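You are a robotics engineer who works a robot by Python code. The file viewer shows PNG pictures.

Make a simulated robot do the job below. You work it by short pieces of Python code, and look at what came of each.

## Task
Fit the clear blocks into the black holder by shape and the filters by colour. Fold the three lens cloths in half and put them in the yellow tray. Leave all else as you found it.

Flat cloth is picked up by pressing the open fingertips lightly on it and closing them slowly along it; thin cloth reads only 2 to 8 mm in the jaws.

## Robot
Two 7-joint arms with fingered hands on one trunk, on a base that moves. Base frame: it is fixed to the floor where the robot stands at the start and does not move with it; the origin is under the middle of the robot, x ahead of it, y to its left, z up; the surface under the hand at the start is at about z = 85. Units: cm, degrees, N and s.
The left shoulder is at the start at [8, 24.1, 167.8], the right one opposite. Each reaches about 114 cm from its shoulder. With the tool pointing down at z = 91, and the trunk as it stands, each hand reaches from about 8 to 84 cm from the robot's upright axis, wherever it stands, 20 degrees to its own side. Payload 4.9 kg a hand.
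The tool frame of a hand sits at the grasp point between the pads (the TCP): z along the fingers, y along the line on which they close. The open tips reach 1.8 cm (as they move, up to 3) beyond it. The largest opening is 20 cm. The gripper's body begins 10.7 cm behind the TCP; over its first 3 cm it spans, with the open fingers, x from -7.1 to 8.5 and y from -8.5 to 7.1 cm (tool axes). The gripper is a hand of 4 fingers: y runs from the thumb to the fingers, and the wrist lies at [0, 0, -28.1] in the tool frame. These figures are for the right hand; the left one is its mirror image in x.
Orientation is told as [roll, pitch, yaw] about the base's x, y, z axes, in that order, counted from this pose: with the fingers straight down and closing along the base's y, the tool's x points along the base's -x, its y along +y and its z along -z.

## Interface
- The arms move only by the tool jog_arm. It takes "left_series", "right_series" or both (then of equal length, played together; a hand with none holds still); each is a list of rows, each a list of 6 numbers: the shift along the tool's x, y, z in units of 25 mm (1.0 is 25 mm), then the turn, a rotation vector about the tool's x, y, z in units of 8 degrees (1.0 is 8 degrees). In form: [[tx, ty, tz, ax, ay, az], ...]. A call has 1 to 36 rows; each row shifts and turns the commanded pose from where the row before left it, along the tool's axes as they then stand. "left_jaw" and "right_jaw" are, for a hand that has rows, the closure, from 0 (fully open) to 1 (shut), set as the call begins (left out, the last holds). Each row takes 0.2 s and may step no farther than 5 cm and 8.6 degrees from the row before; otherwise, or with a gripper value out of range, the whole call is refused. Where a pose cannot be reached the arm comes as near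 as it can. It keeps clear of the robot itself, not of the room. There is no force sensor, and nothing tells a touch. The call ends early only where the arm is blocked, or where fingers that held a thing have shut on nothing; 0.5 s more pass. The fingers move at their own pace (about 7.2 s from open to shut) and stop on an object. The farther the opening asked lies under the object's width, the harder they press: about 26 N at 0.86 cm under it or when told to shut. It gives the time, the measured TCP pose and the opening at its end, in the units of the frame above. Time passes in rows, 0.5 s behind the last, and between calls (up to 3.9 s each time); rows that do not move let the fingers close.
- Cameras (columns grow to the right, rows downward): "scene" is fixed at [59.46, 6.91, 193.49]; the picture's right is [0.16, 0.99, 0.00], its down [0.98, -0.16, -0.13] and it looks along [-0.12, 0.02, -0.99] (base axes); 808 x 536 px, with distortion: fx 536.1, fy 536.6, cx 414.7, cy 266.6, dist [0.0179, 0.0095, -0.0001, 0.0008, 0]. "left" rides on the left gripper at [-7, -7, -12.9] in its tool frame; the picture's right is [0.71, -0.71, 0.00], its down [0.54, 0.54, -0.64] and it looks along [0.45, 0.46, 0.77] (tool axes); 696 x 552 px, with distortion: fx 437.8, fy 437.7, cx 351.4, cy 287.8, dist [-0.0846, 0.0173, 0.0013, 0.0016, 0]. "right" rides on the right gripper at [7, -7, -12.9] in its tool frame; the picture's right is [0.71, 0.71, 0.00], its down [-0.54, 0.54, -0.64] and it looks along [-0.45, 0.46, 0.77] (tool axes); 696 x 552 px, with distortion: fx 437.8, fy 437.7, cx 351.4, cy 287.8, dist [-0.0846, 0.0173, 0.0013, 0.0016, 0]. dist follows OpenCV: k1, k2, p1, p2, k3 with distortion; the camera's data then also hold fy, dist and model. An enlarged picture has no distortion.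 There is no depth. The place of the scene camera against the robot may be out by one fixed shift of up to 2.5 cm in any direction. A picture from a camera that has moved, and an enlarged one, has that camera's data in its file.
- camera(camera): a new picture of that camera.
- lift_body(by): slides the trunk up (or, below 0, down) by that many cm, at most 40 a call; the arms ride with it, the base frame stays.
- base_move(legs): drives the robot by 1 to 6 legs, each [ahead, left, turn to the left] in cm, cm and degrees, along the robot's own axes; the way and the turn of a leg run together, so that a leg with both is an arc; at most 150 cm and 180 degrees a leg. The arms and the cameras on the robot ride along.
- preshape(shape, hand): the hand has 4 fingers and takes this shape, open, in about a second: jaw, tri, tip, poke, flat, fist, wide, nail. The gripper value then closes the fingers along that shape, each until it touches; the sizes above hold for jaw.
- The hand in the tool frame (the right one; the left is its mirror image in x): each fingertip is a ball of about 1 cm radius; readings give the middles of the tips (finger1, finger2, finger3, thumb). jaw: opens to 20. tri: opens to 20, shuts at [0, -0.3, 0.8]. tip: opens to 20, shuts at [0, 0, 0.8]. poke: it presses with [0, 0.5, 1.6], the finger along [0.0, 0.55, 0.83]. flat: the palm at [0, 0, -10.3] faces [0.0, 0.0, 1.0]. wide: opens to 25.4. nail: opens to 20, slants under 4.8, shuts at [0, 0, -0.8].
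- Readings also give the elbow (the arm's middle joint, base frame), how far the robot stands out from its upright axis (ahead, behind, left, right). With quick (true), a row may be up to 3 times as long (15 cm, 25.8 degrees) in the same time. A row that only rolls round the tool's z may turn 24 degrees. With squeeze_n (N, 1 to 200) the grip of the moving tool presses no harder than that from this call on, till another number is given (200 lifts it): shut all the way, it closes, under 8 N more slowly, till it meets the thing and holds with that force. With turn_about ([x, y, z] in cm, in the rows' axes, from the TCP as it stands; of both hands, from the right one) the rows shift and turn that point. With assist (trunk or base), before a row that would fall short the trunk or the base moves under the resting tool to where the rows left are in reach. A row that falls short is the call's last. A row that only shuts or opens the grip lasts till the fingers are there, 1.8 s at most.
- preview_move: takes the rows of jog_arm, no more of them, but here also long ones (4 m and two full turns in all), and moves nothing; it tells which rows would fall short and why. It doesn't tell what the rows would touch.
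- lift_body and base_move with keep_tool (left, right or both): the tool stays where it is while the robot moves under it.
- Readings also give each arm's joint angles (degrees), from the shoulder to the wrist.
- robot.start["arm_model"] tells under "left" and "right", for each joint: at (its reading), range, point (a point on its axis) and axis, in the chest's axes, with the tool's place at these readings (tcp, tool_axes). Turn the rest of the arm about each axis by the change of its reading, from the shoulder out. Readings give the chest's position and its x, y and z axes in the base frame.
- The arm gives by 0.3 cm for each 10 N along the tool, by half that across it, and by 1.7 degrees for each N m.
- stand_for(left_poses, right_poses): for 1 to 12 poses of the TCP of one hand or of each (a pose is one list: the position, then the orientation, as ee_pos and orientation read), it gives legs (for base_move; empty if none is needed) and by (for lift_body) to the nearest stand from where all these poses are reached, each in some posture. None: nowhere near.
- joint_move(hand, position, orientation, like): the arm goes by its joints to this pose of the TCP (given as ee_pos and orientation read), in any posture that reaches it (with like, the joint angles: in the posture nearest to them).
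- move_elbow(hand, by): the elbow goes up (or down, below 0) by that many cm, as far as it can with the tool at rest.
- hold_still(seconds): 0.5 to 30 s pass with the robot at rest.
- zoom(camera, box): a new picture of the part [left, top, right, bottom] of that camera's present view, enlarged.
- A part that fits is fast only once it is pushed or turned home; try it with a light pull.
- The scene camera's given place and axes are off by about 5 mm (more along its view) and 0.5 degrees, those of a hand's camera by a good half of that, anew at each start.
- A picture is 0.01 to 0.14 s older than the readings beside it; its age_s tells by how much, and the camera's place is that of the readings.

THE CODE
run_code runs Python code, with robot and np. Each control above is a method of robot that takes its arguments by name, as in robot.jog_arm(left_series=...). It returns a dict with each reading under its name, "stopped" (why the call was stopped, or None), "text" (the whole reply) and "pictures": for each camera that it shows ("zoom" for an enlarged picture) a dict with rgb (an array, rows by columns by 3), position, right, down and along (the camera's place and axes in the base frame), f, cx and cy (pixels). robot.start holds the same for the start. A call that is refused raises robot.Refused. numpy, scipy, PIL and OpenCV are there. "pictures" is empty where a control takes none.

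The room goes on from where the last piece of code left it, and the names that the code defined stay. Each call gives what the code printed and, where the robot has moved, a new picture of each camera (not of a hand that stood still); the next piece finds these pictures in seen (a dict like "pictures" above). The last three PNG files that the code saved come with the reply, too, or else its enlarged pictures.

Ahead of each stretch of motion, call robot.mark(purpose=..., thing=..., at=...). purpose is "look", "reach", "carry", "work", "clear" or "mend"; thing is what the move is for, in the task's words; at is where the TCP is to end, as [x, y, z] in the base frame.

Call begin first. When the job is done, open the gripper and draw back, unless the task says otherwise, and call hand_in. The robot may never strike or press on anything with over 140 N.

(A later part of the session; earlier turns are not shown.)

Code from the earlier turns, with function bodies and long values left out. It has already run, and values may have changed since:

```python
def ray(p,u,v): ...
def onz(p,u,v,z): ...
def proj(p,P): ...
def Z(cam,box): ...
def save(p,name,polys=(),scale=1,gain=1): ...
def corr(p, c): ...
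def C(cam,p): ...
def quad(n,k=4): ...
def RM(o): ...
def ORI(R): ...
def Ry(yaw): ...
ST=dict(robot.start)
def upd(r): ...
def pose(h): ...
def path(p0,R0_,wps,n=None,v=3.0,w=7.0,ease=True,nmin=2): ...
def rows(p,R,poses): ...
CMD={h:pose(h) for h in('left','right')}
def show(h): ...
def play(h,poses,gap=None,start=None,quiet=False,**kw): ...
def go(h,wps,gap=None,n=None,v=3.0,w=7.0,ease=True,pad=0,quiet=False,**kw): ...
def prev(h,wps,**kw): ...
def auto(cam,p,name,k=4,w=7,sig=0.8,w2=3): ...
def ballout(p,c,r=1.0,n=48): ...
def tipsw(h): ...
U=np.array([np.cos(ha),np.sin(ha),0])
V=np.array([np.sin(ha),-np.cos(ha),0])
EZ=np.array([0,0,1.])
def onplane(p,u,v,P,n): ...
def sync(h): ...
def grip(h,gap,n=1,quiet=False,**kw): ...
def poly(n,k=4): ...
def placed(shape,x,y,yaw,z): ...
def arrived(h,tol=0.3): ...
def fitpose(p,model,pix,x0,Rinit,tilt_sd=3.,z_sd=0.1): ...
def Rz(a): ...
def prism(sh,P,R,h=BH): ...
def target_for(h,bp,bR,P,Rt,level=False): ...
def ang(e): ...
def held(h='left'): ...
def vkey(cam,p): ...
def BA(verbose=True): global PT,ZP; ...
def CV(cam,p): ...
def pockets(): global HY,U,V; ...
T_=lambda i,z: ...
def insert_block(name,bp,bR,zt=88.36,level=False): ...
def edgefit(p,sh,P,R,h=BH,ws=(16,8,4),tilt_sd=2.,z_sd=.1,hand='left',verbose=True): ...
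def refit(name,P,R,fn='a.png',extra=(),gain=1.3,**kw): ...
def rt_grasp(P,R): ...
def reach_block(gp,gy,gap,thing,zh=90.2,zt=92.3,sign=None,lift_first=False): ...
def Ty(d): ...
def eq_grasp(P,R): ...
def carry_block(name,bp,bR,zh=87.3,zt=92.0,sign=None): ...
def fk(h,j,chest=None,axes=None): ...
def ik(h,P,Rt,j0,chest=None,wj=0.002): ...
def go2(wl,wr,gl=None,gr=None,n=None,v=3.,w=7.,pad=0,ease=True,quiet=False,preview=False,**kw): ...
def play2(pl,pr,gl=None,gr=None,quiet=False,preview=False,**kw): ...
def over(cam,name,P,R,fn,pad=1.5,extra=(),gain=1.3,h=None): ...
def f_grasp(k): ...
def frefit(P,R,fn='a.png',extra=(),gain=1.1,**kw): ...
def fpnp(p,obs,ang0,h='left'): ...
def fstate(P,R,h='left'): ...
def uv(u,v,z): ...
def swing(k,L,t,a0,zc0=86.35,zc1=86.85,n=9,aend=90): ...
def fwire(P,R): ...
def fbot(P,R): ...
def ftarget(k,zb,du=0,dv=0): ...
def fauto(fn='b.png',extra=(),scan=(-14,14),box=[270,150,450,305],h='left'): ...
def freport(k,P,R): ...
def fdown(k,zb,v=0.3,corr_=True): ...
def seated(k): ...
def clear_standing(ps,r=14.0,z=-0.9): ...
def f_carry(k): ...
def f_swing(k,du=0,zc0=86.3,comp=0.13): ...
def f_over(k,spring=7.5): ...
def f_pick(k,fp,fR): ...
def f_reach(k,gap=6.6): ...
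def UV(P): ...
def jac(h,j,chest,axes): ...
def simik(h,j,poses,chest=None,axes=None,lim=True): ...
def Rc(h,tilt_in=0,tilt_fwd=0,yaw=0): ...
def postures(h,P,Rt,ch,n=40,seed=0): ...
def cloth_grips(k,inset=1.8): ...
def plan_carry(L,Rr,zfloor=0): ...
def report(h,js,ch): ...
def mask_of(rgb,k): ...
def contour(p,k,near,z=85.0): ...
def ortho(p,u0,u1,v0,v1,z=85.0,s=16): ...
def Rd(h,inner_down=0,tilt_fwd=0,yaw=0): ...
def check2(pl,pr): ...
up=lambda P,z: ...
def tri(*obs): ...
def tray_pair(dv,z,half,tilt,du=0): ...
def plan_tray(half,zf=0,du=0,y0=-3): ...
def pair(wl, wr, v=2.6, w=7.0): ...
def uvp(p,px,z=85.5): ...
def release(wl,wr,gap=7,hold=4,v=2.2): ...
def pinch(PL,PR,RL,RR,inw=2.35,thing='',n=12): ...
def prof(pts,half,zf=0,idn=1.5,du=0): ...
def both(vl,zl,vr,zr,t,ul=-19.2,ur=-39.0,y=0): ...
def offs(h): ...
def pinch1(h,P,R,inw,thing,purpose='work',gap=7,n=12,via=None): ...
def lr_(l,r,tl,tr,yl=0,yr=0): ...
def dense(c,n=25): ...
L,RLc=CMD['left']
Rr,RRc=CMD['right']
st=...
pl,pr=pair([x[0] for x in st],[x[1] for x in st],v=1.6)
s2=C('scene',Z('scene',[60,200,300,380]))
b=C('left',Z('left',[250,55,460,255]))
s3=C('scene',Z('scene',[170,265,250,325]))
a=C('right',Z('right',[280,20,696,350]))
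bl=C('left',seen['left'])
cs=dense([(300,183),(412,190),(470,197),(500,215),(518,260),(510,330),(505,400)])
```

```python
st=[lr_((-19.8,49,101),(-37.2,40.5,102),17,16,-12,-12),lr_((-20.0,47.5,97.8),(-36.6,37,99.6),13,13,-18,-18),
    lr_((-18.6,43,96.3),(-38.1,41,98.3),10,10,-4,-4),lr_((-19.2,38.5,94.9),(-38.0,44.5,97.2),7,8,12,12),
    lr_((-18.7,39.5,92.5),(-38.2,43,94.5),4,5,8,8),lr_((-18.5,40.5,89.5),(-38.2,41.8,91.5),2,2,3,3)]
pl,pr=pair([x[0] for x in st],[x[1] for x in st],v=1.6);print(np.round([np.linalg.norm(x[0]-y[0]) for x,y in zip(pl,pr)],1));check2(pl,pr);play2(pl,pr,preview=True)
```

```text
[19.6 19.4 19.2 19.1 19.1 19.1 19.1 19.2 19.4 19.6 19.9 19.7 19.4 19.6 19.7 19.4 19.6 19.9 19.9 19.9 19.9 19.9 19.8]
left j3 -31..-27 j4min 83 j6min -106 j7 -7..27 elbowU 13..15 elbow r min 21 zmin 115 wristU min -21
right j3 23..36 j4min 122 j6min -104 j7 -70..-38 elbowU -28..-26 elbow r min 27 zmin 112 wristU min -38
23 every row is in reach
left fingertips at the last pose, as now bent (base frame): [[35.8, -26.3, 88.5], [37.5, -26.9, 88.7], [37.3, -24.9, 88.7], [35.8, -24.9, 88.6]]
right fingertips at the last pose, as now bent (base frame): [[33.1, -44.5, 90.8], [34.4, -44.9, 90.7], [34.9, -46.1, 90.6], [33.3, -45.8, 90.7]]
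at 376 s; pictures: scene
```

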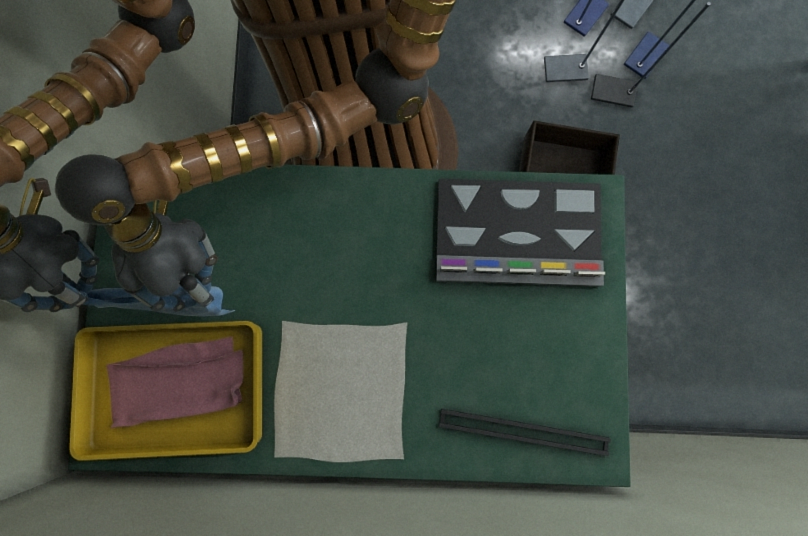

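```python
pl,pr=pair([x[0] for x in st[:4]],[x[1] for x in st[:4]],v=1.6)
robot.mark(purpose='mend',thing='blue lens cloth',at=[float(x) for x in st[3][0][0]])
r=play2(pl,pr)
s2=C('scene',Z('scene',[80,160,300,330]));save(s2,'/tmp/c.png',gain=1.5)
```

```text
left t 380.3 pos [34.22, -26.01, 94.94] ori [3.3, 6.4, -133.6] gap 0.0 | cmd [ 34.24 -26.05  94.9 ] [   3.56    6.35 -133.44] 
  j [-44.1, 16.0, -27.4, 92.8, 0.1, -106.8, 26.7] elbow [18.1, 11.8, 114.8] tips [[-0.76, 0.12, 0.85], [0.14, 1.58, 0.88], [1.35, 0.0, 0.92], [0.0, -1.0, 1.06]] stopped None
right t 380.3 pos [36.53, -45.53, 97.19] ori [4.1, -7.3, -44.1] gap 0.0 | cmd [ 36.62 -45.64  97.2 ] [  4.27  -7.06 -44.17] 
  j [-5.1, -19.9, 35.1, 128.7, 13.5, -103.4, -69.4] elbow [-3.8, -27.5, 113.6] tips [[1.16, -0.2, 0.65], [0.08, 0.58, 0.77], [-1.17, 0.3, 0.87], [0.02, -0.82, 0.81]] stopped None
at 380 s; pictures: scene, right, left, c.png
```

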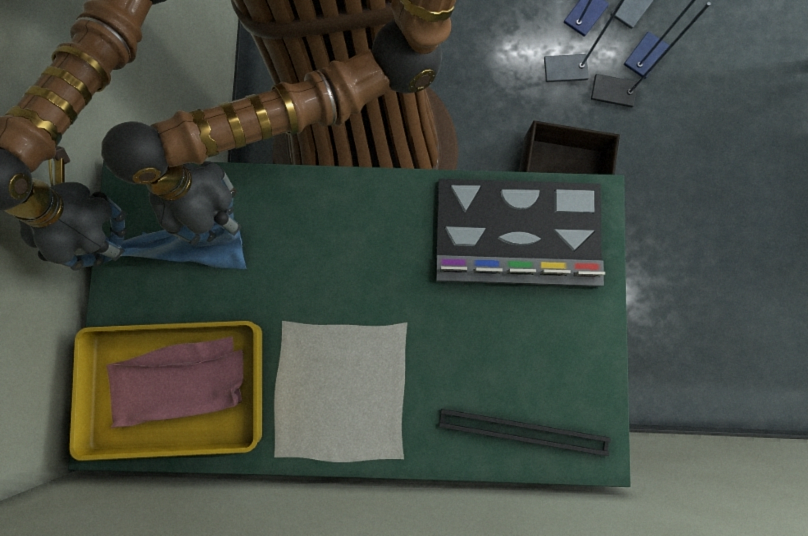

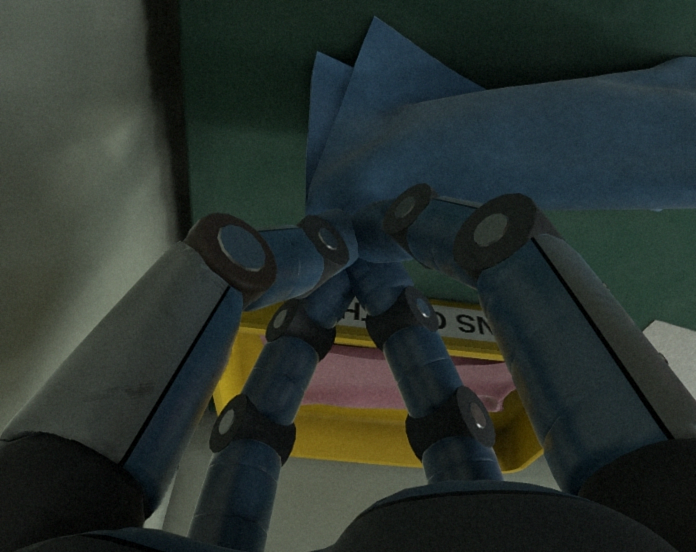

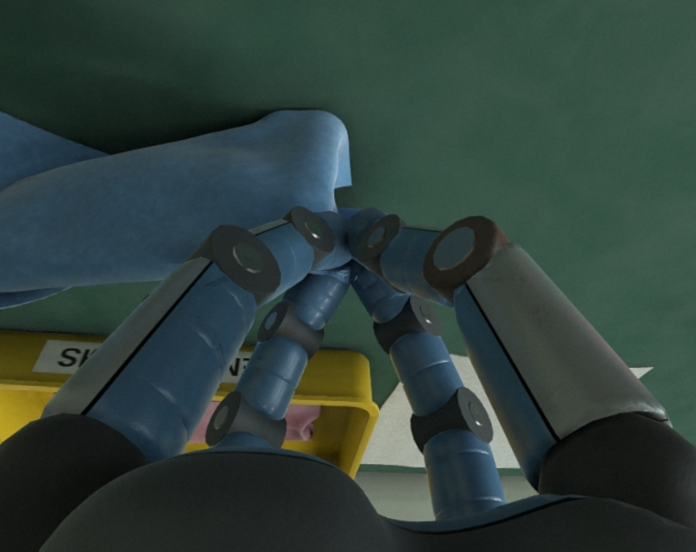

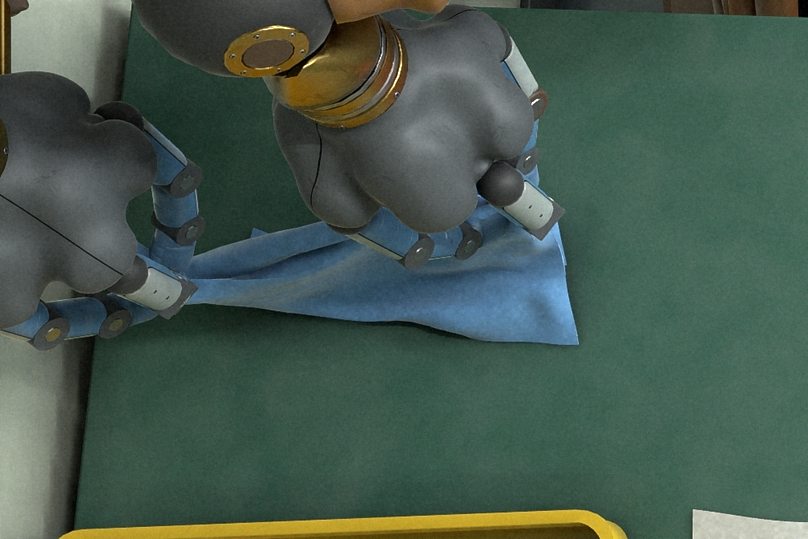

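```python
st=[lr_((-17.5,43,100),(-37.2,45,101.3),12,13,5,5),lr_((-4,48,102),(-23.7,48.5,102.3),15,15,2,2),lr_((11.5,51,101.3),(-8.2,51,101.6),15,15),lr_((13.3,50.5,97.6),(-6.4,50.5,98.8),14,14),
    lr_((13.5,44,95.3),(-6.2,44,96.5),11,11),lr_((13.5,37,92.3),(-6.2,37,93),7,7),lr_((13.5,32,89.6),(-6.2,32,89.8),3,3),lr_((13.5,29,88.2),(-6.2,29,88.2),0,0)]
pl,pr=pair([x[0] for x in st],[x[1] for x in st],v=2.4);print(len(pl),np.round([np.linalg.norm(x[0]-y[0]) for x,y in zip(pl,pr)],1));check2(pl,pr);play2(pl,pr,preview=True)
for h,ps in(('left',pl),('right',pr)):
    js=simik(h,ST[h+'_joint angles'],ps);print(h,np.round(js.min(0)),np.round(js.max(0)));print(np.round(UV(fk(h,js[-1])[2][3])))
```

```text
30 [19.8 19.7 19.7 19.9 20.  20.  19.9 19.8 19.8 19.7 19.7 19.7 19.7 19.7 19.7 19.7 19.7 19.7 19.7 19.7 19.7 19.7 19.7 19.7 19.7 19.7 19.7 19.7 19.7 19.7]
left j3 -28..-15 j4min 93 j6min -109 j7 -30..25 elbowU 15..25 elbow r min 21 zmin 112 wristU min -21
right j3 -8..35 j4min 124 j6min -107 j7 -69..-6 elbowU -31..-24 elbow r min 26 zmin 112 wristU min -38
30 every row is in reach
left fingertips at the last pose, as now bent (base frame): [[30.5, 7.4, 87.3], [32.1, 6.7, 87.3], [32.1, 8.7, 87.4], [30.5, 8.7, 87.2]]
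right fingertips at the last pose, as now bent (base frame): [[26.6, -10.5, 87.5], [27.8, -11.1, 87.3], [28.2, -12.3, 87.3], [26.7, -11.9, 87.4]]
left [ -43.  -23.  -28.   93.   -8. -109.  -30.] [-13.  18. -15. 121.  -0. -99.  25.]
[ 25. -11. 114.]
right [ -22.  -29.   -8.  124.   -8. -107.  -69.] [ -3.  -9.  35. 136.  14. -98.  -6.]
[-31.  -3. 115.]
at 380 s; pictures: scene
```

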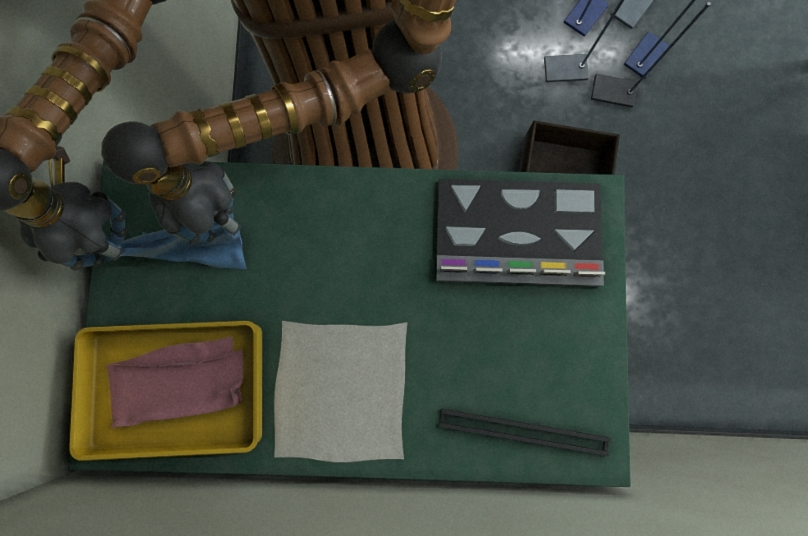

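```python
st[-3:]=[lr_((13.5,38,92.5),(-6.2,38,93.2),7,7),lr_((13.5,33.5,89.6),(-6.2,33.5,89.8),3,3),lr_((13.5,31,88.2),(-6.2,31,88.2),0,0)]
pl,pr=pair([x[0] for x in st],[x[1] for x in st],v=2.4)
robot.mark(purpose='mend',thing='blue lens cloth',at=[float(x) for x in st[-1][0][0]])
r=play2(pl,pr)
s2=C('scene',Z('scene',[240,150,450,300]));save(s2,'/tmp/c.png',gain=1.5)
```

```text
left t 387.3 pos [32.98, 7.49, 88.23] ori [-1.5, 1.5, -145.8] gap 0.0 | cmd [32.98  7.47 88.2 ] [  -1.41    1.41 -145.78] 
  j [-14.8, -20.4, -14.9, 119.4, -7.3, -100.2, -28.3] elbow [-3.7, 26.1, 113.5] tips [[-0.76, 0.12, 0.85], [0.14, 1.58, 0.88], [1.35, 0.0, 0.92], [0.0, -1.0, 1.06]] stopped None
right t 387.3 pos [29.26, -11.83, 88.13] ori [-1.6, -1.3, -55.4] gap 0.0 | cmd [ 29.3  -11.88  88.2 ] [ -1.41  -1.41 -55.74] 
  j [-19.7, -26.9, -7.3, 124.1, -4.9, -98.7, -8.9] elbow [-7.71, -29.2, 115.1] tips [[1.19, -0.09, 0.68], [0.08, 0.58, 0.77], [-1.17, 0.3, 0.87], [0.02, -0.82, 0.81]] stopped None
at 387 s; pictures: scene, right, left, c.png
```

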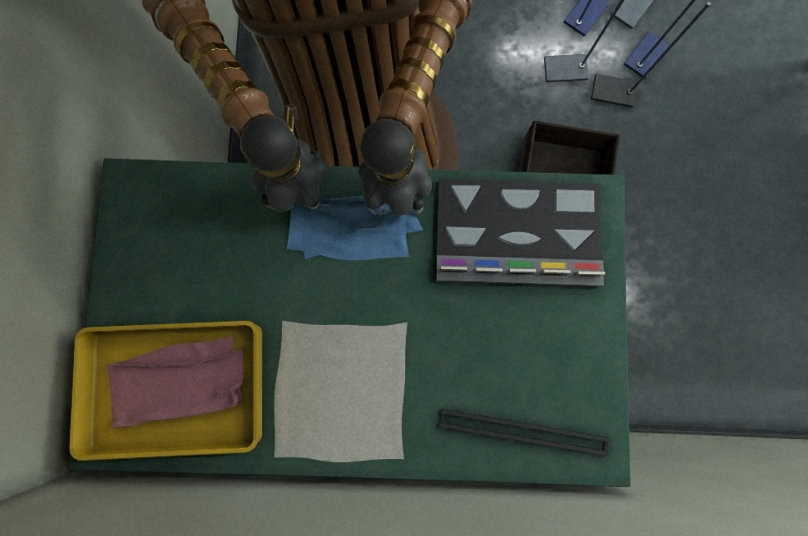

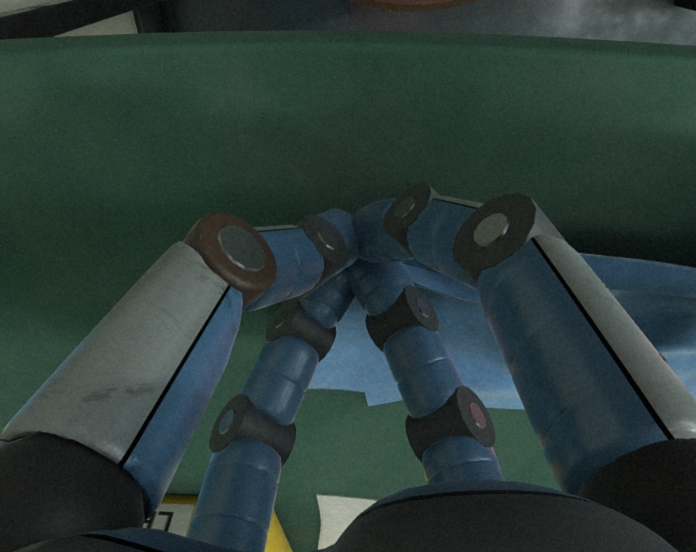

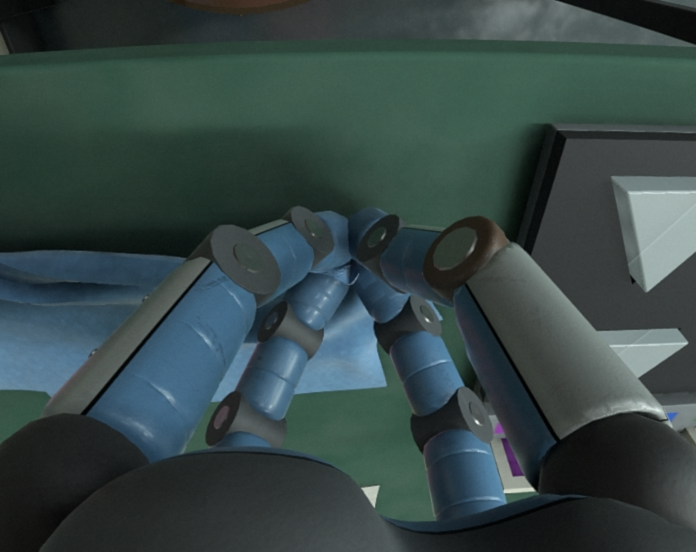

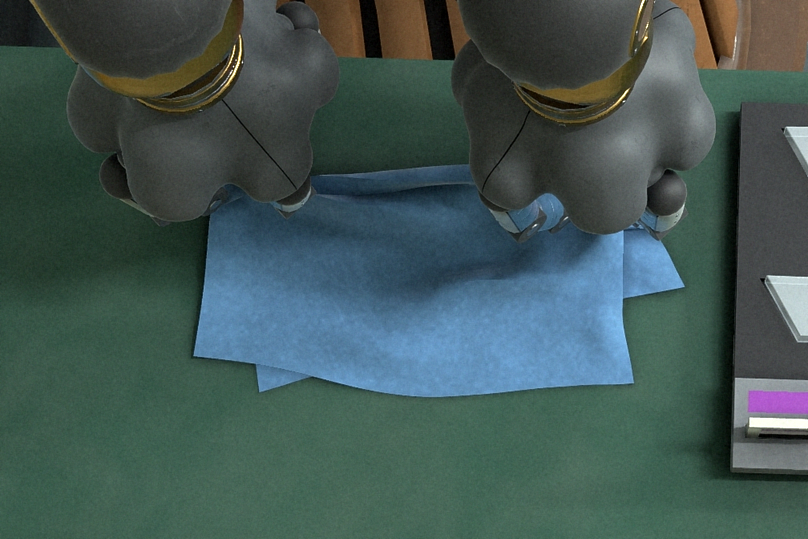

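```python
L,RLc=CMD['left'];Rr,RRc=CMD['right']
robot.mark(purpose='clear',thing='blue lens cloth',at=[float(x) for x in L+8*EZ+6*V])
r=release([(L+4*EZ,RLc),(L+8*EZ+6*V-.5*U,Rd('left',2,5,0))],[(Rr+4*EZ,RRc),(Rr+8*EZ+6*V-2*U,Rd('right',2,5,0))],gap=3.5,hold=5)
s2=C('scene',Z('scene',[240,150,450,300]));save(s2,'/tmp/c.png',gain=1.5)
s=C('scene',Z('scene',[60,290,450,490]));save(s,'/tmp/a.png',gain=1.4)
```

```text
left t 390.3 pos [38.86, 5.83, 96.25] ori [2.4, 4.8, -145.6] gap 3.41 | cmd [38.78  5.86 96.2 ] [   2.13    4.95 -145.58] 
  j [-14.8, -13.5, -15.8, 125.4, -7.3, -107.9, -28.3] elbow [1.3, 24.7, 112.4] tips [[-2.72, 0.0, 0.74], [-0.02, 2.88, 0.85], [2.68, 0.03, 0.74], [-0.05, -2.77, 0.87]] stopped None
right t 390.3 pos [34.73, -14.88, 96.12] ori [2.1, -4.6, -55.9] gap 3.43 | cmd [ 34.82 -14.96  96.2 ] [  2.13  -4.95 -55.94] 
  j [-18.7, -23.0, -3.1, 132.8, -5.5, -106.6, -14.2] elbow [-5.0, -28.2, 114.0] tips [[2.7, 0.03, 0.83], [-0.02, 2.71, 0.82], [-2.73, 0.07, 0.78], [-0.08, -2.68, 0.82]] stopped None
at 390 s; pictures: scene, right, left, c.png, a.png
```

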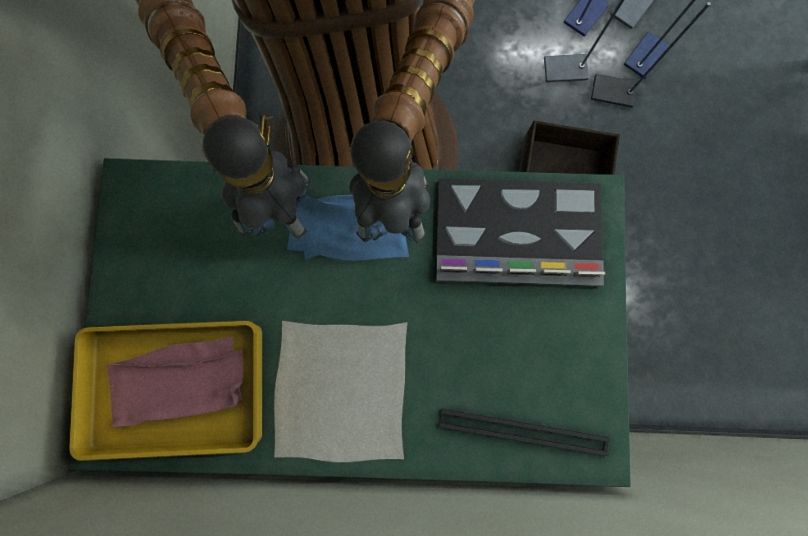

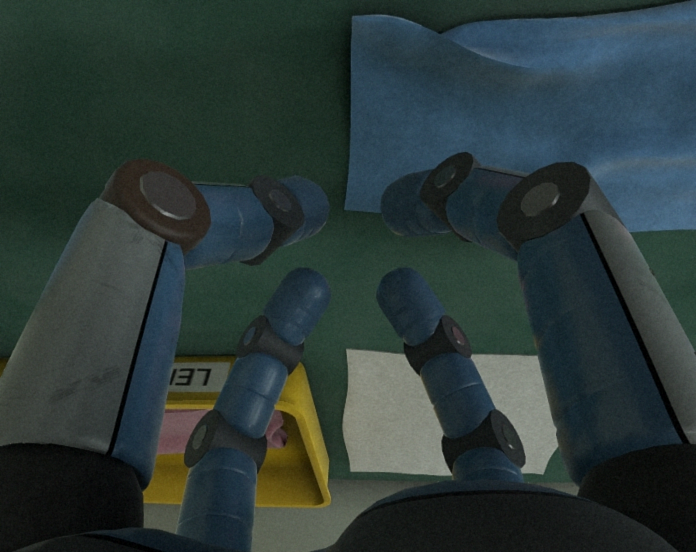

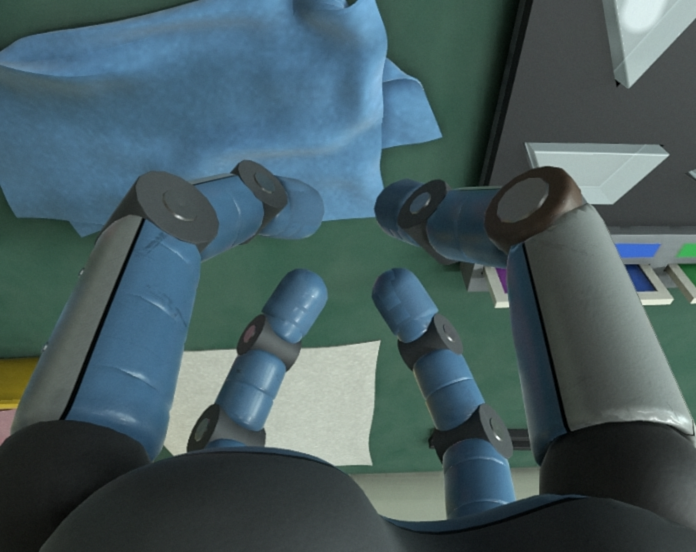

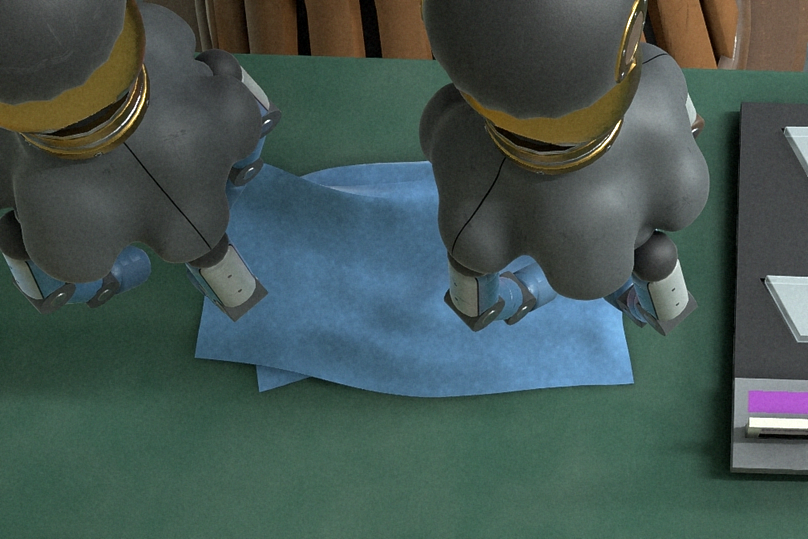

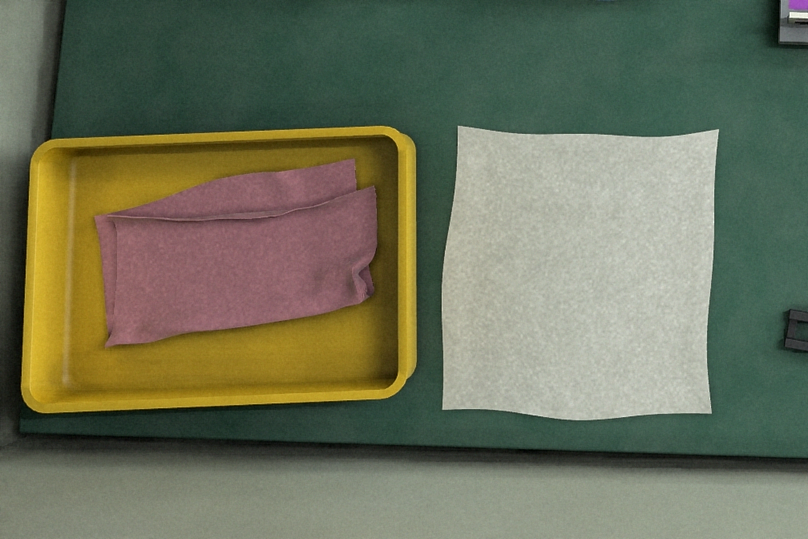

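```python
cn=np.array([UV(x)[:2] for x in contour(s,'white',uv(3,69,85))])
for v in(66,69.4,72.6): 
    m=abs(cn[:,1]-v)<.2;print('V',v,cn[m,0].min().round(2),cn[m,0].max().round(2))
for u in(-8.3,-6,-3,3.5,10,12.5,15):
    m=abs(cn[:,0]-u)<.2;print('U',u,cn[m,1].min().round(2),cn[m,1].max().round(2),((cn[m,1].min()+cn[m,1].max())/2).round(2))
print([uvp(s,px,85).tolist() for px in((458,126),(719,129),(712,414),(443,409))])
print('rack',[uvp(s,px,86).tolist() for px in((790,310),(784,350))])
s3=C('scene',Z('scene',[100,325,260,432]));save(s3,'/tmp/c.png',gain=1.6)
print('lip',[uvp(s,px,87).tolist() for px in((130,217),(180,219),(230,219),(280,214),(320,203))])
```

```text
V 66 -9.43 15.84
V 69.4 -9.68 15.77
V 72.6 -9.67 15.6
U -8.3 56.34 82.56 69.45
U -6 56.56 82.49 69.52
U -3 56.83 82.57 69.7
U 3.5 56.63 83.17 69.9
U 10 56.7 82.51 69.61
U 12.5 56.43 82.34 69.39
U 15 55.97 82.17 69.07
[[-9.1, 56.37], [15.97, 55.84], [16.22, 82.22], [-8.81, 82.57]]
rack [[23.17, 72.43], [22.7, 76.07]]
lip [[-38.62, 65.83], [-33.94, 65.87], [-29.29, 65.72], [-24.67, 65.11], [-21.03, 63.98]]
at 390 s; pictures: c.png
```

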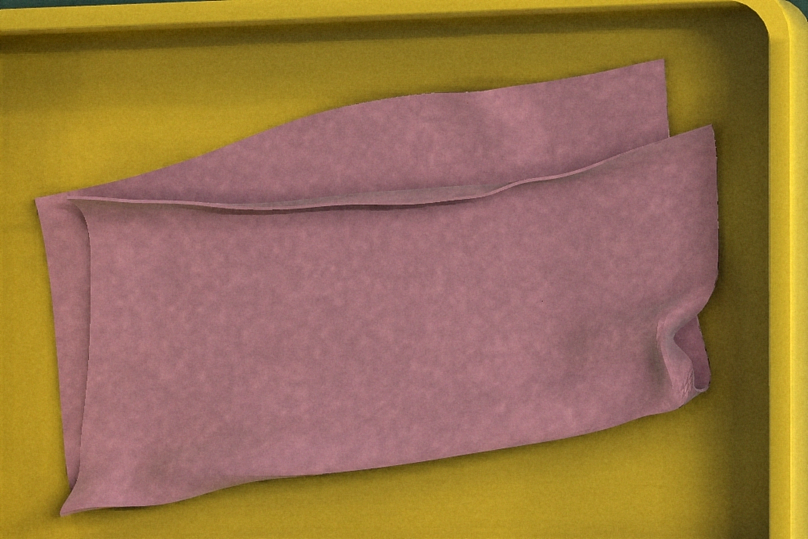

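```python
RL=Rd('left',2,0,0);RS=Rd('right',0,-6,4)
wl=[(uv(14,55,96),Rd('left',2,4,0)),(uv(15.3,67,93),RL),(uv(15.55,69.35,90),RL)]
wr=[(uv(-19,56,97),Rd('right',1,3,2)),(uv(-29.5,68.5,94.5),RS),(uv(-31,70,90.5),RS)]
pl,pr=pair(wl,wr,v=3.0);check2(pl,pr);play2(pl,pr,preview=True)
ps=path(*wr[-1],[(uv(-31,69.6,88.1),RS),(uv(-31,64.6,87.95),RS),(uv(-30,64,95),RS)]);print(report('right',simik('right',simik('right',ST['right_joint angles'],pr)[-1],ps),np.array(ST['chest position'])))
robot.mark(purpose='mend',thing='pink lens cloth',at=[float(x) for x in wr[-1][0]])
r=play2(pl,pr,gl=7,gr=2)
```

```text
left j3 -16..-12 j4min 63 j6min -109 j7 -32..-28 elbowU 23..24 elbow r min 24 zmin 112 wristU min 12
right j3 -2..21 j4min 77 j6min -113 j7 -64..-16 elbowU -28..-20 elbow r min 26 zmin 112 wristU min -31
17 every row is in reach
left fingertips at the last pose, as now bent (base frame): [[68.8, 0.8, 89.2], [72.6, 0.0, 89.2], [73.3, 3.8, 89.3], [69.5, 4.6, 89.2]]
right fingertips at the last pose, as now bent (base frame): [[61.2, -41.3, 89.8], [65.0, -41.7, 89.4], [64.5, -45.5, 89.4], [60.8, -45.1, 89.8]]
j3 21..22 j4min 75 j6min -113 j7 -63..-62 elbowU -21..-21 elbow r min 34 zmin 115 wristU min -31
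left t 394.8 pos [71.12, 2.24, 90.07] ori [-1.4, 1.4, -145.7] gap 6.86 | cmd [71.03  2.33 90.  ] [  -1.41    1.41 -145.78] 
  j [-12.8, 28.9, -12.2, 65.7, 3.9, -94.3, -32.1] elbow [32.3, 17.8, 119.6] tips [[-4.41, -0.02, 0.78], [0.03, 4.59, 0.81], [4.36, -0.03, 0.75], [-0.03, -4.5, 0.88]] stopped None
right t 394.8 pos [63.01, -43.44, 90.38] ori [-4.3, 4.2, -51.8] gap 1.96 | cmd [ 62.98 -43.53  90.5 ] [ -4.25   4.24 -51.92] 
  j [3.4, 21.1, 21.8, 79.1, -9.7, -104.2, -63.6] elbow [27.6, -26.7, 116.4] tips [[2.02, 0.03, 0.91], [-0.03, 1.99, 0.8], [-1.99, -0.03, 0.82], [0.0, -1.88, 0.74]] stopped None
at 395 s; pictures: scene, right, left
```

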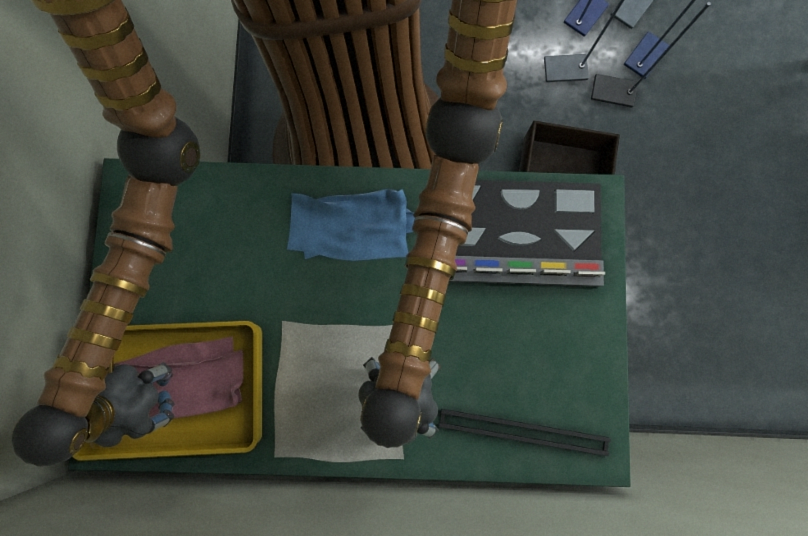

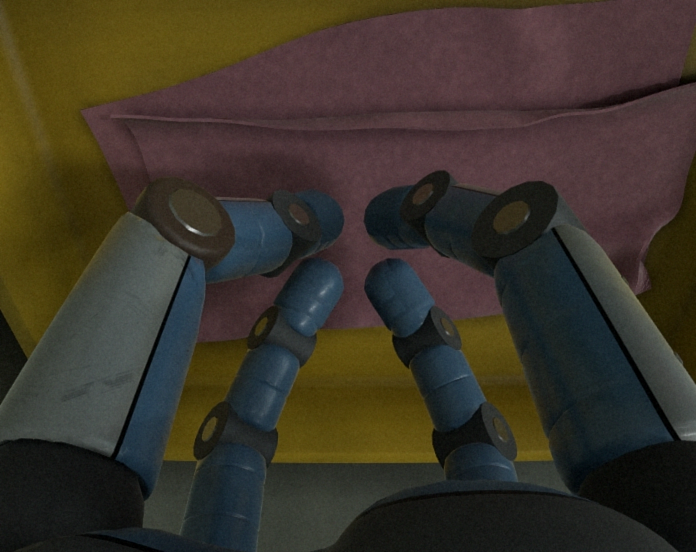

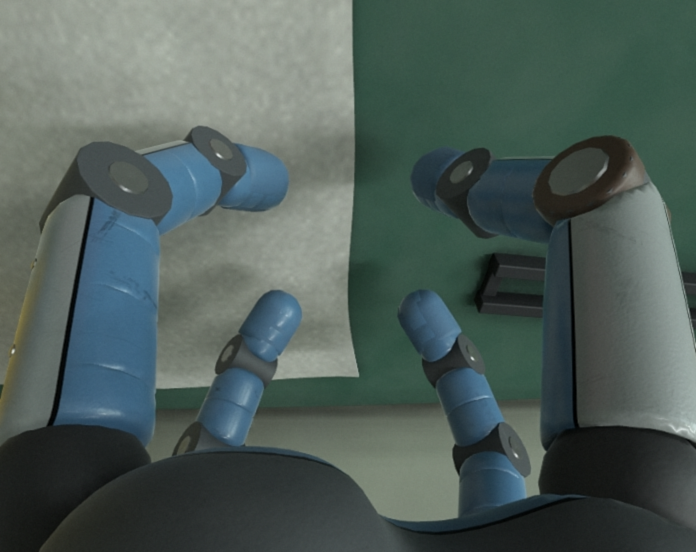

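```python
a=C('right',seen['right']);b=C('left',seen['left'])
for nm,o in(('lip corner',[(a,112,116),(s3,67,198)]),('low R',[(a,80,110),(s3,36,199)]),('crease L',[(a,651,288),(s3,709,388)])):
    X,e_=tri(*o);print(nm,UV(X),e_)
cs=dense([(67,198),(150,202),(240,208),(330,203),(420,202),(480,195),(560,177),(712,125)])
for px in((250,125),(350,128),(450,126),(550,116)):
    zs=np.arange(85,90,.05);Q=np.array([proj(s3,onz(a,*px,z))[0] for z in zs]);d=np.linalg.norm(Q[:,None]-cs[None],axis=2).min(1);i=d.argmin();print(px,UV(onz(a,*px,zs[i])))
print('white far L',uvp(b,(358,376),85),'edge',uvp(b,(354,170),85),'rack',UV(tri((b,495,255),(s,790,310))[0]),UV(tri((b,481,305),(s,784,350))[0]))
```

```text
lip corner [-40.79  65.82  86.82] [array([-0.8,  0.2]), array([ 0.9, -0.1])]
low R [-42.92  66.    85.25] [array([0.5, 0.1]), array([-0.5, -0.1])]
crease L [-15.73  72.33  86.24] [array([ 1. , -1.5]), array([-1.1,  2.1])]
(250, 125) [-35.46  66.    86.4 ]
(350, 128) [-31.53  65.78  86.75]
(450, 126) [-27.49  65.59  85.9 ]
(550, 116) [-23.54  64.81  85.95]
white far L [16.17 82.16] edge [15.84 67.64] rack [23.26 72.54 84.99] [22.97 76.1  85.08]
at 395 s; pictures: none, as the robot has not moved
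```

```python
oL=offs('left');PL=uv(15.55,69.35,86.85)-oL
pr=path(*CMD['right'],[(uv(-31,69.3,88.0),RS),(uv(-31,66.5,87.9),RS),(uv(-31,64.2,87.9),RS),(uv(-30.5,63.9,90),RS),(uv(-28,64,95),Rd('right',1,-2,3))],v=1.1)
pl=path(*CMD['left'],[(PL,RL)],n=6);pl+=[pl[-1]]*(len(pr)-len(pl))
robot.mark(purpose='mend',thing='pink lens cloth',at=[float(x) for x in uv(-31,64.2,87.9)])
r=play2(pl,pr)
s3=C('scene',Z('scene',[60,300,290,470]));save(s3,'/tmp/c.png',gain=1.6)
```

```text
left t 398.6 pos [71.04, 2.34, 87.05] ori [-1.1, 1.4, -145.8] gap 6.91 | cmd [70.95  2.41 86.78] [  -1.41    1.41 -145.78] 
  j [-13.0, 29.1, -12.2, 61.3, 4.1, -89.8, -32.3] elbow [32.4, 17.7, 119.7] tips [[-4.44, 0.03, 0.81], [0.04, 4.37, 0.81], [4.36, -0.03, 0.75], [-0.03, -4.5, 0.88]] stopped None
right t 398.6 pos [57.63, -39.32, 94.92] ori [-2.1, 1.1, -52.5] gap 1.96 | cmd [ 57.65 -39.46  95.  ] [ -2.12   0.71 -52.76] 
  j [-0.9, 10.9, 20.4, 98.9, -5.3, -110.9, -58.2] elbow [20.4, -25.2, 113.6] tips [[2.02, 0.03, 0.91], [-0.03, 1.99, 0.8], [-1.99, -0.03, 0.82], [0.0, -1.88, 0.74]] stopped None
at 399 s; pictures: scene, right, left, c.png
```

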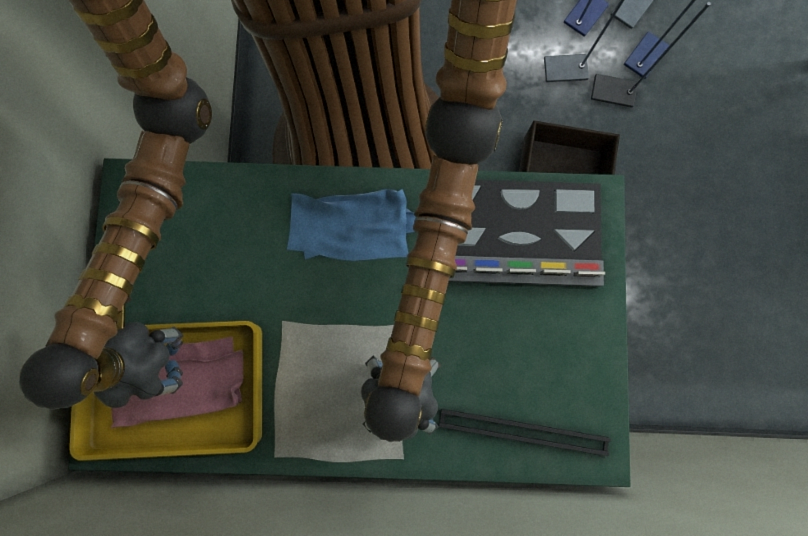

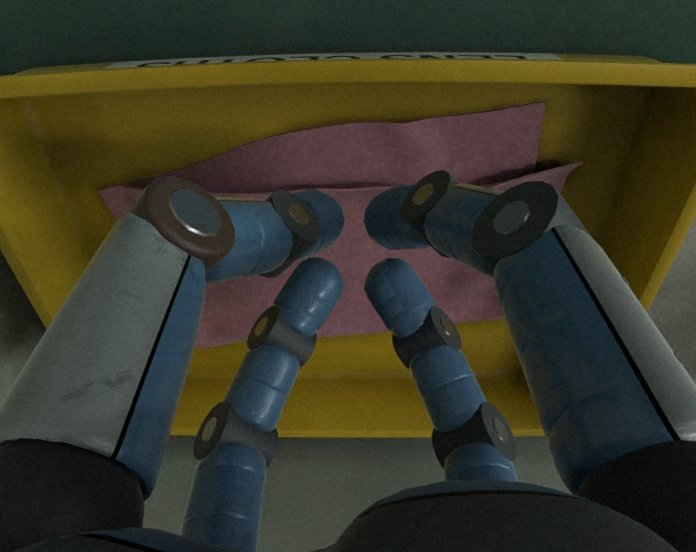

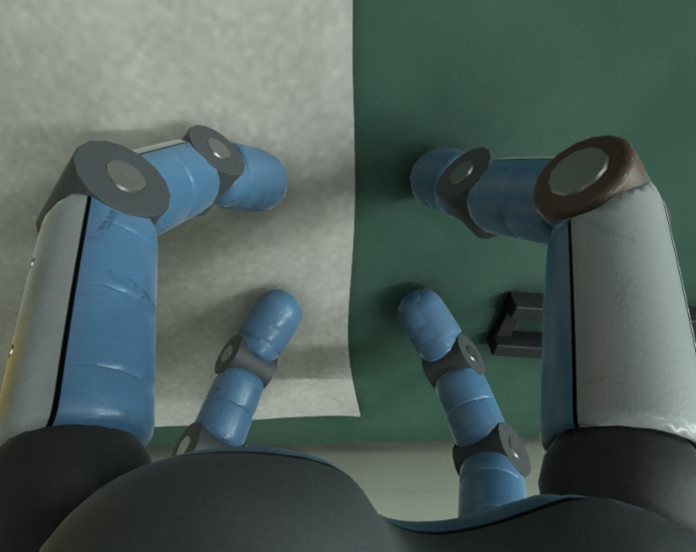

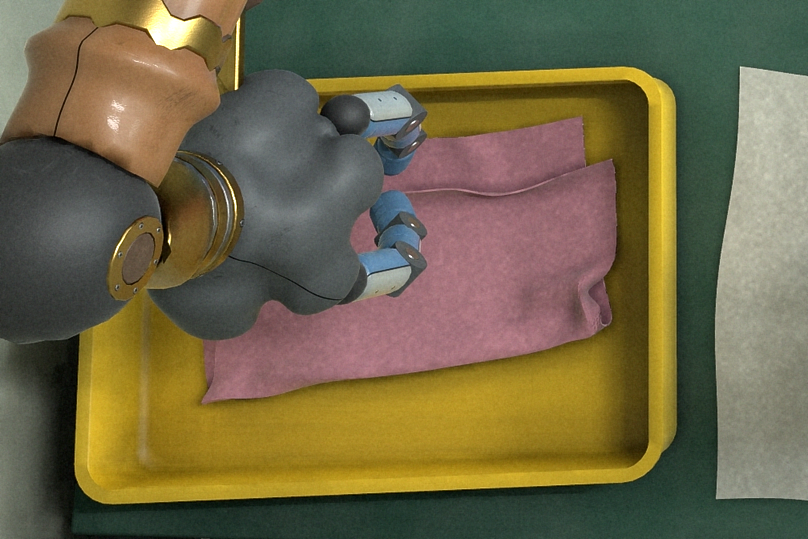

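```python
a=C('right',Z('right',[80,80,610,300]));save(a,'/tmp/a.png',gain=2.4)
s3=C('scene',Z('scene',[150,325,260,398]));save(s3,'/tmp/c.png',gain=1.6)
```

```text
at 399 s; pictures: a.png, c.png
```

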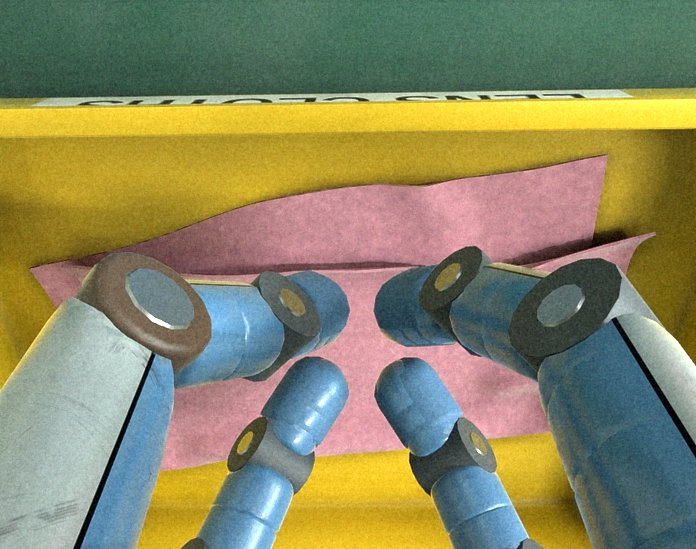

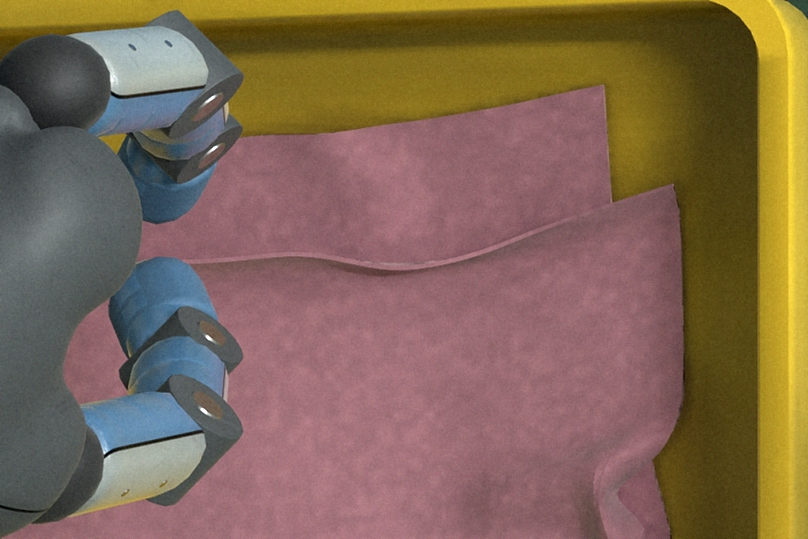

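```python
PL2=PL+5.7*U-4.5*V;RR=Rd('right',2,0,0)
pl=path(*CMD['left'],[(PL+1.7*U-3.0*V,RL),(PL2,RL)],n=14)
pr=path(*CMD['right'],[(uv(-14,64.5,96),RR),(uv(-4.5,65.5,93),RR)],n=len(pl))
robot.mark(purpose='work',thing='white lens cloth',at=[float(x) for x in PL2])
r=play2(pl,pr,gr=7)
s=C('scene',Z('scene',[230,270,480,470]));save(s,'/tmp/c.png',gain=1.3)
```

```text
left t 402.0 pos [67.69, 8.6, 87.08] ori [-1.1, 0.8, -145.6] gap 6.95 | cmd [67.59  8.85 86.78] [  -1.41    1.41 -145.78] 
  j [-7.6, 21.4, -11.4, 72.9, 2.8, -94.1, -37.3] elbow [27.8, 20.7, 116.6] tips [[-4.59, 0.02, 0.8], [0.02, 4.49, 0.72], [4.36, -0.03, 0.75], [-0.03, -4.5, 0.88]] stopped None
right t 402.0 pos [63.48, -16.46, 92.93] ori [-1.5, -1.4, -55.6] gap 6.93 | cmd [ 63.51 -16.65  93.  ] [ -1.41  -1.41 -55.74] 
  j [-17.1, 14.3, 10.3, 91.0, -4.7, -105.5, -28.4] elbow [22.6, -20.3, 114.5] tips [[4.46, 0.05, 0.81], [-0.03, 4.46, 0.78], [-4.46, 0.04, 0.82], [0.02, -4.57, 0.83]] stopped None
at 402 s; pictures: scene, right, left, c.png
```

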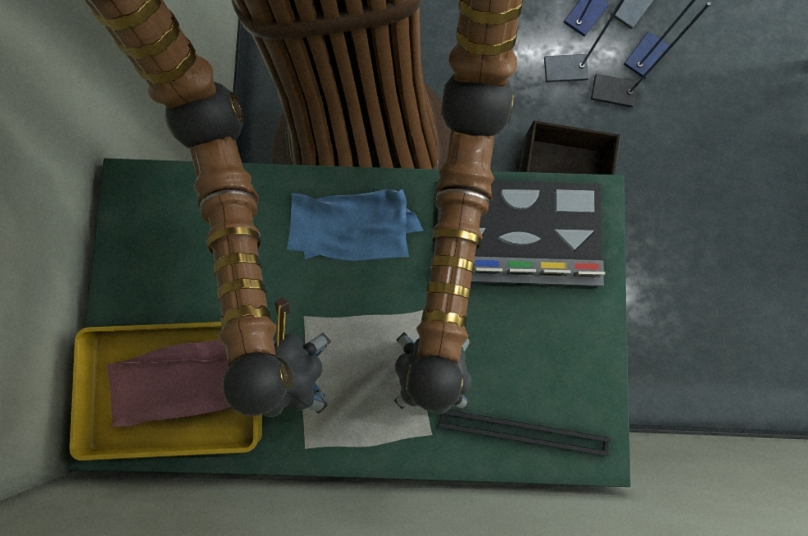

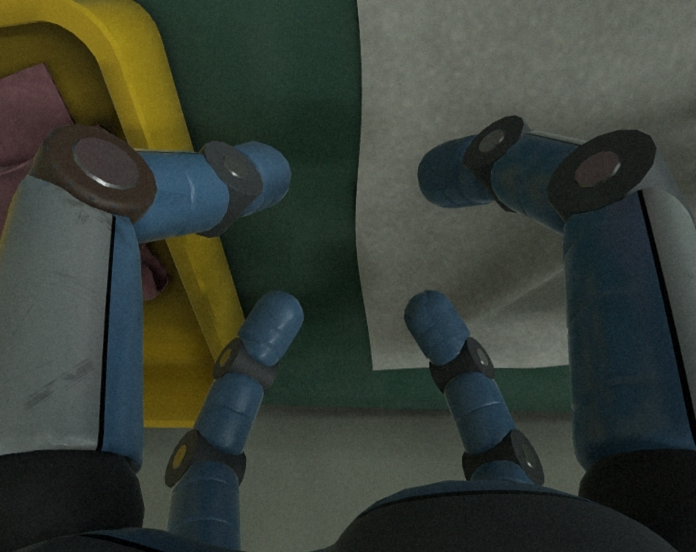

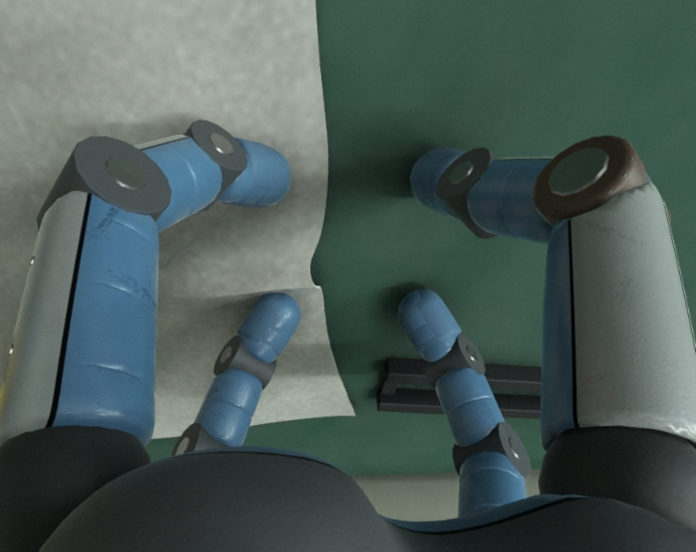

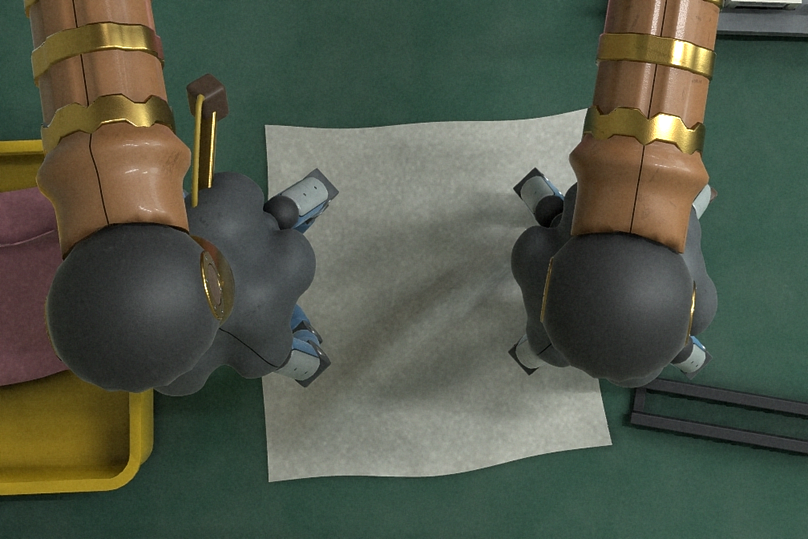

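```python
a=C('right',seen['right']);b=C('left',seen['left'])
print('nearR',uvp(s,(265,124),85),'farR',uvp(s,(269,481),85),'farL',uvp(s,(611,445),85),'near edge at arm',uvp(s,(586,109),85),uvp(s,(540,116),85))
cn=np.array([UV(x)[:2] for x in contour(s,'white',uv(7,60,85))])
for u in(-3.5,-1,3,7,12,15,17):
    m=abs(cn[:,0]-u)<.2;print('U',u,cn[m,1].min().round(2),cn[m,1].max().round(2),((cn[m,1].min()+cn[m,1].max())/2).round(2))
print('R edge',[uvp(a,px,85).tolist() for px in((358,10),(360,120),(356,210),(362,300),(372,370))])
print('L edge',[uvp(b,px,85).tolist() for px in((316,5),(325,130),(327,200),(313,270),(322,290),(335,360),(355,416))])
print(UV(pose('left')[0]),UV(pose('right')[0]))
print('rim',[uvp(a,px,90).tolist() for px in((150,25),(187,130),(245,320))])
```

```text
nearR [-4.87 55.26] farR [-3.07 80.82] farL [21.46 77.52] near edge at arm [18.92 53.38] [15.52 54.01]
U -3.5 55.29 60.37 57.83
U -1 55.36 69.46 62.41
U 3 55.22 69.77 62.5
U 7 54.72 66.42 60.57
U 12 54.41 63.58 59.0
U 15 54.09 58.16 56.13
U 17 53.73 59.62 56.68
R edge [[-4.59, 58.03], [-4.43, 62.63], [-4.56, 67.48], [-4.11, 73.93], [-3.24, 80.76]]
L edge [[20.18, 56.28], [20.34, 60.19], [20.32, 62.98], [19.6, 66.43], [19.95, 67.6], [20.44, 72.48], [21.54, 77.71]]
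[21.09 64.89 87.08] [-4.32 65.44 92.93]
rim [[-11.24, 57.78], [-10.75, 61.31], [-10.01, 71.05]]
at 402 s; pictures: none, as the robot has not moved
```

```python
oR=offs('right');RL=Rd('left',2,0,5);RR=Rd('right',2,0,5)
PL=uv(19.8,65.85,86.85)-oL;PR=uv(-3.95,68.0,86.85)-oR
L,RLc=CMD['left']
pl=path(L,RLc,[(L+1.1*EZ,RLc),(PL+1.1*EZ,RL),(PL,RL)],n=10);pr=path(*CMD['right'],[(PR+2.5*EZ,RR),(PR,RR)],n=10)
robot.mark(purpose='reach',thing='white lens cloth',at=[float(x) for x in PR])
r=play2(pl,pr)
s=C('scene',Z('scene',[230,270,480,470]));save(s,'/tmp/c.png',gain=1.3)
```

```text
left t 404.8 pos [68.4, 7.17, 87.04] ori [-1.1, 1.4, -140.8] gap 6.91 | cmd [68.3   7.24 86.78] [  -1.41    1.41 -140.78] 
  j [-9.4, 22.9, -11.0, 70.6, 2.4, -93.1, -31.3] elbow [28.7, 20.0, 117.2] tips [[-4.45, -0.02, 0.84], [-0.01, 4.4, 0.87], [4.36, -0.03, 0.75], [-0.03, -4.5, 0.88]] stopped None
right t 404.8 pos [66.09, -16.58, 87.08] ori [-1.4, -1.3, -50.7] gap 6.97 | cmd [ 66.09 -16.77  86.92] [ -1.41  -1.41 -50.74] 
  j [-17.4, 17.1, 12.3, 79.1, -5.5, -96.0, -34.2] elbow [24.5, -19.8, 115.3] tips [[4.46, -0.13, 0.75], [-0.05, 4.42, 0.69], [-4.46, 0.04, 0.82], [0.02, -4.57, 0.83]] stopped None
at 405 s; pictures: scene, right, left, c.png
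```

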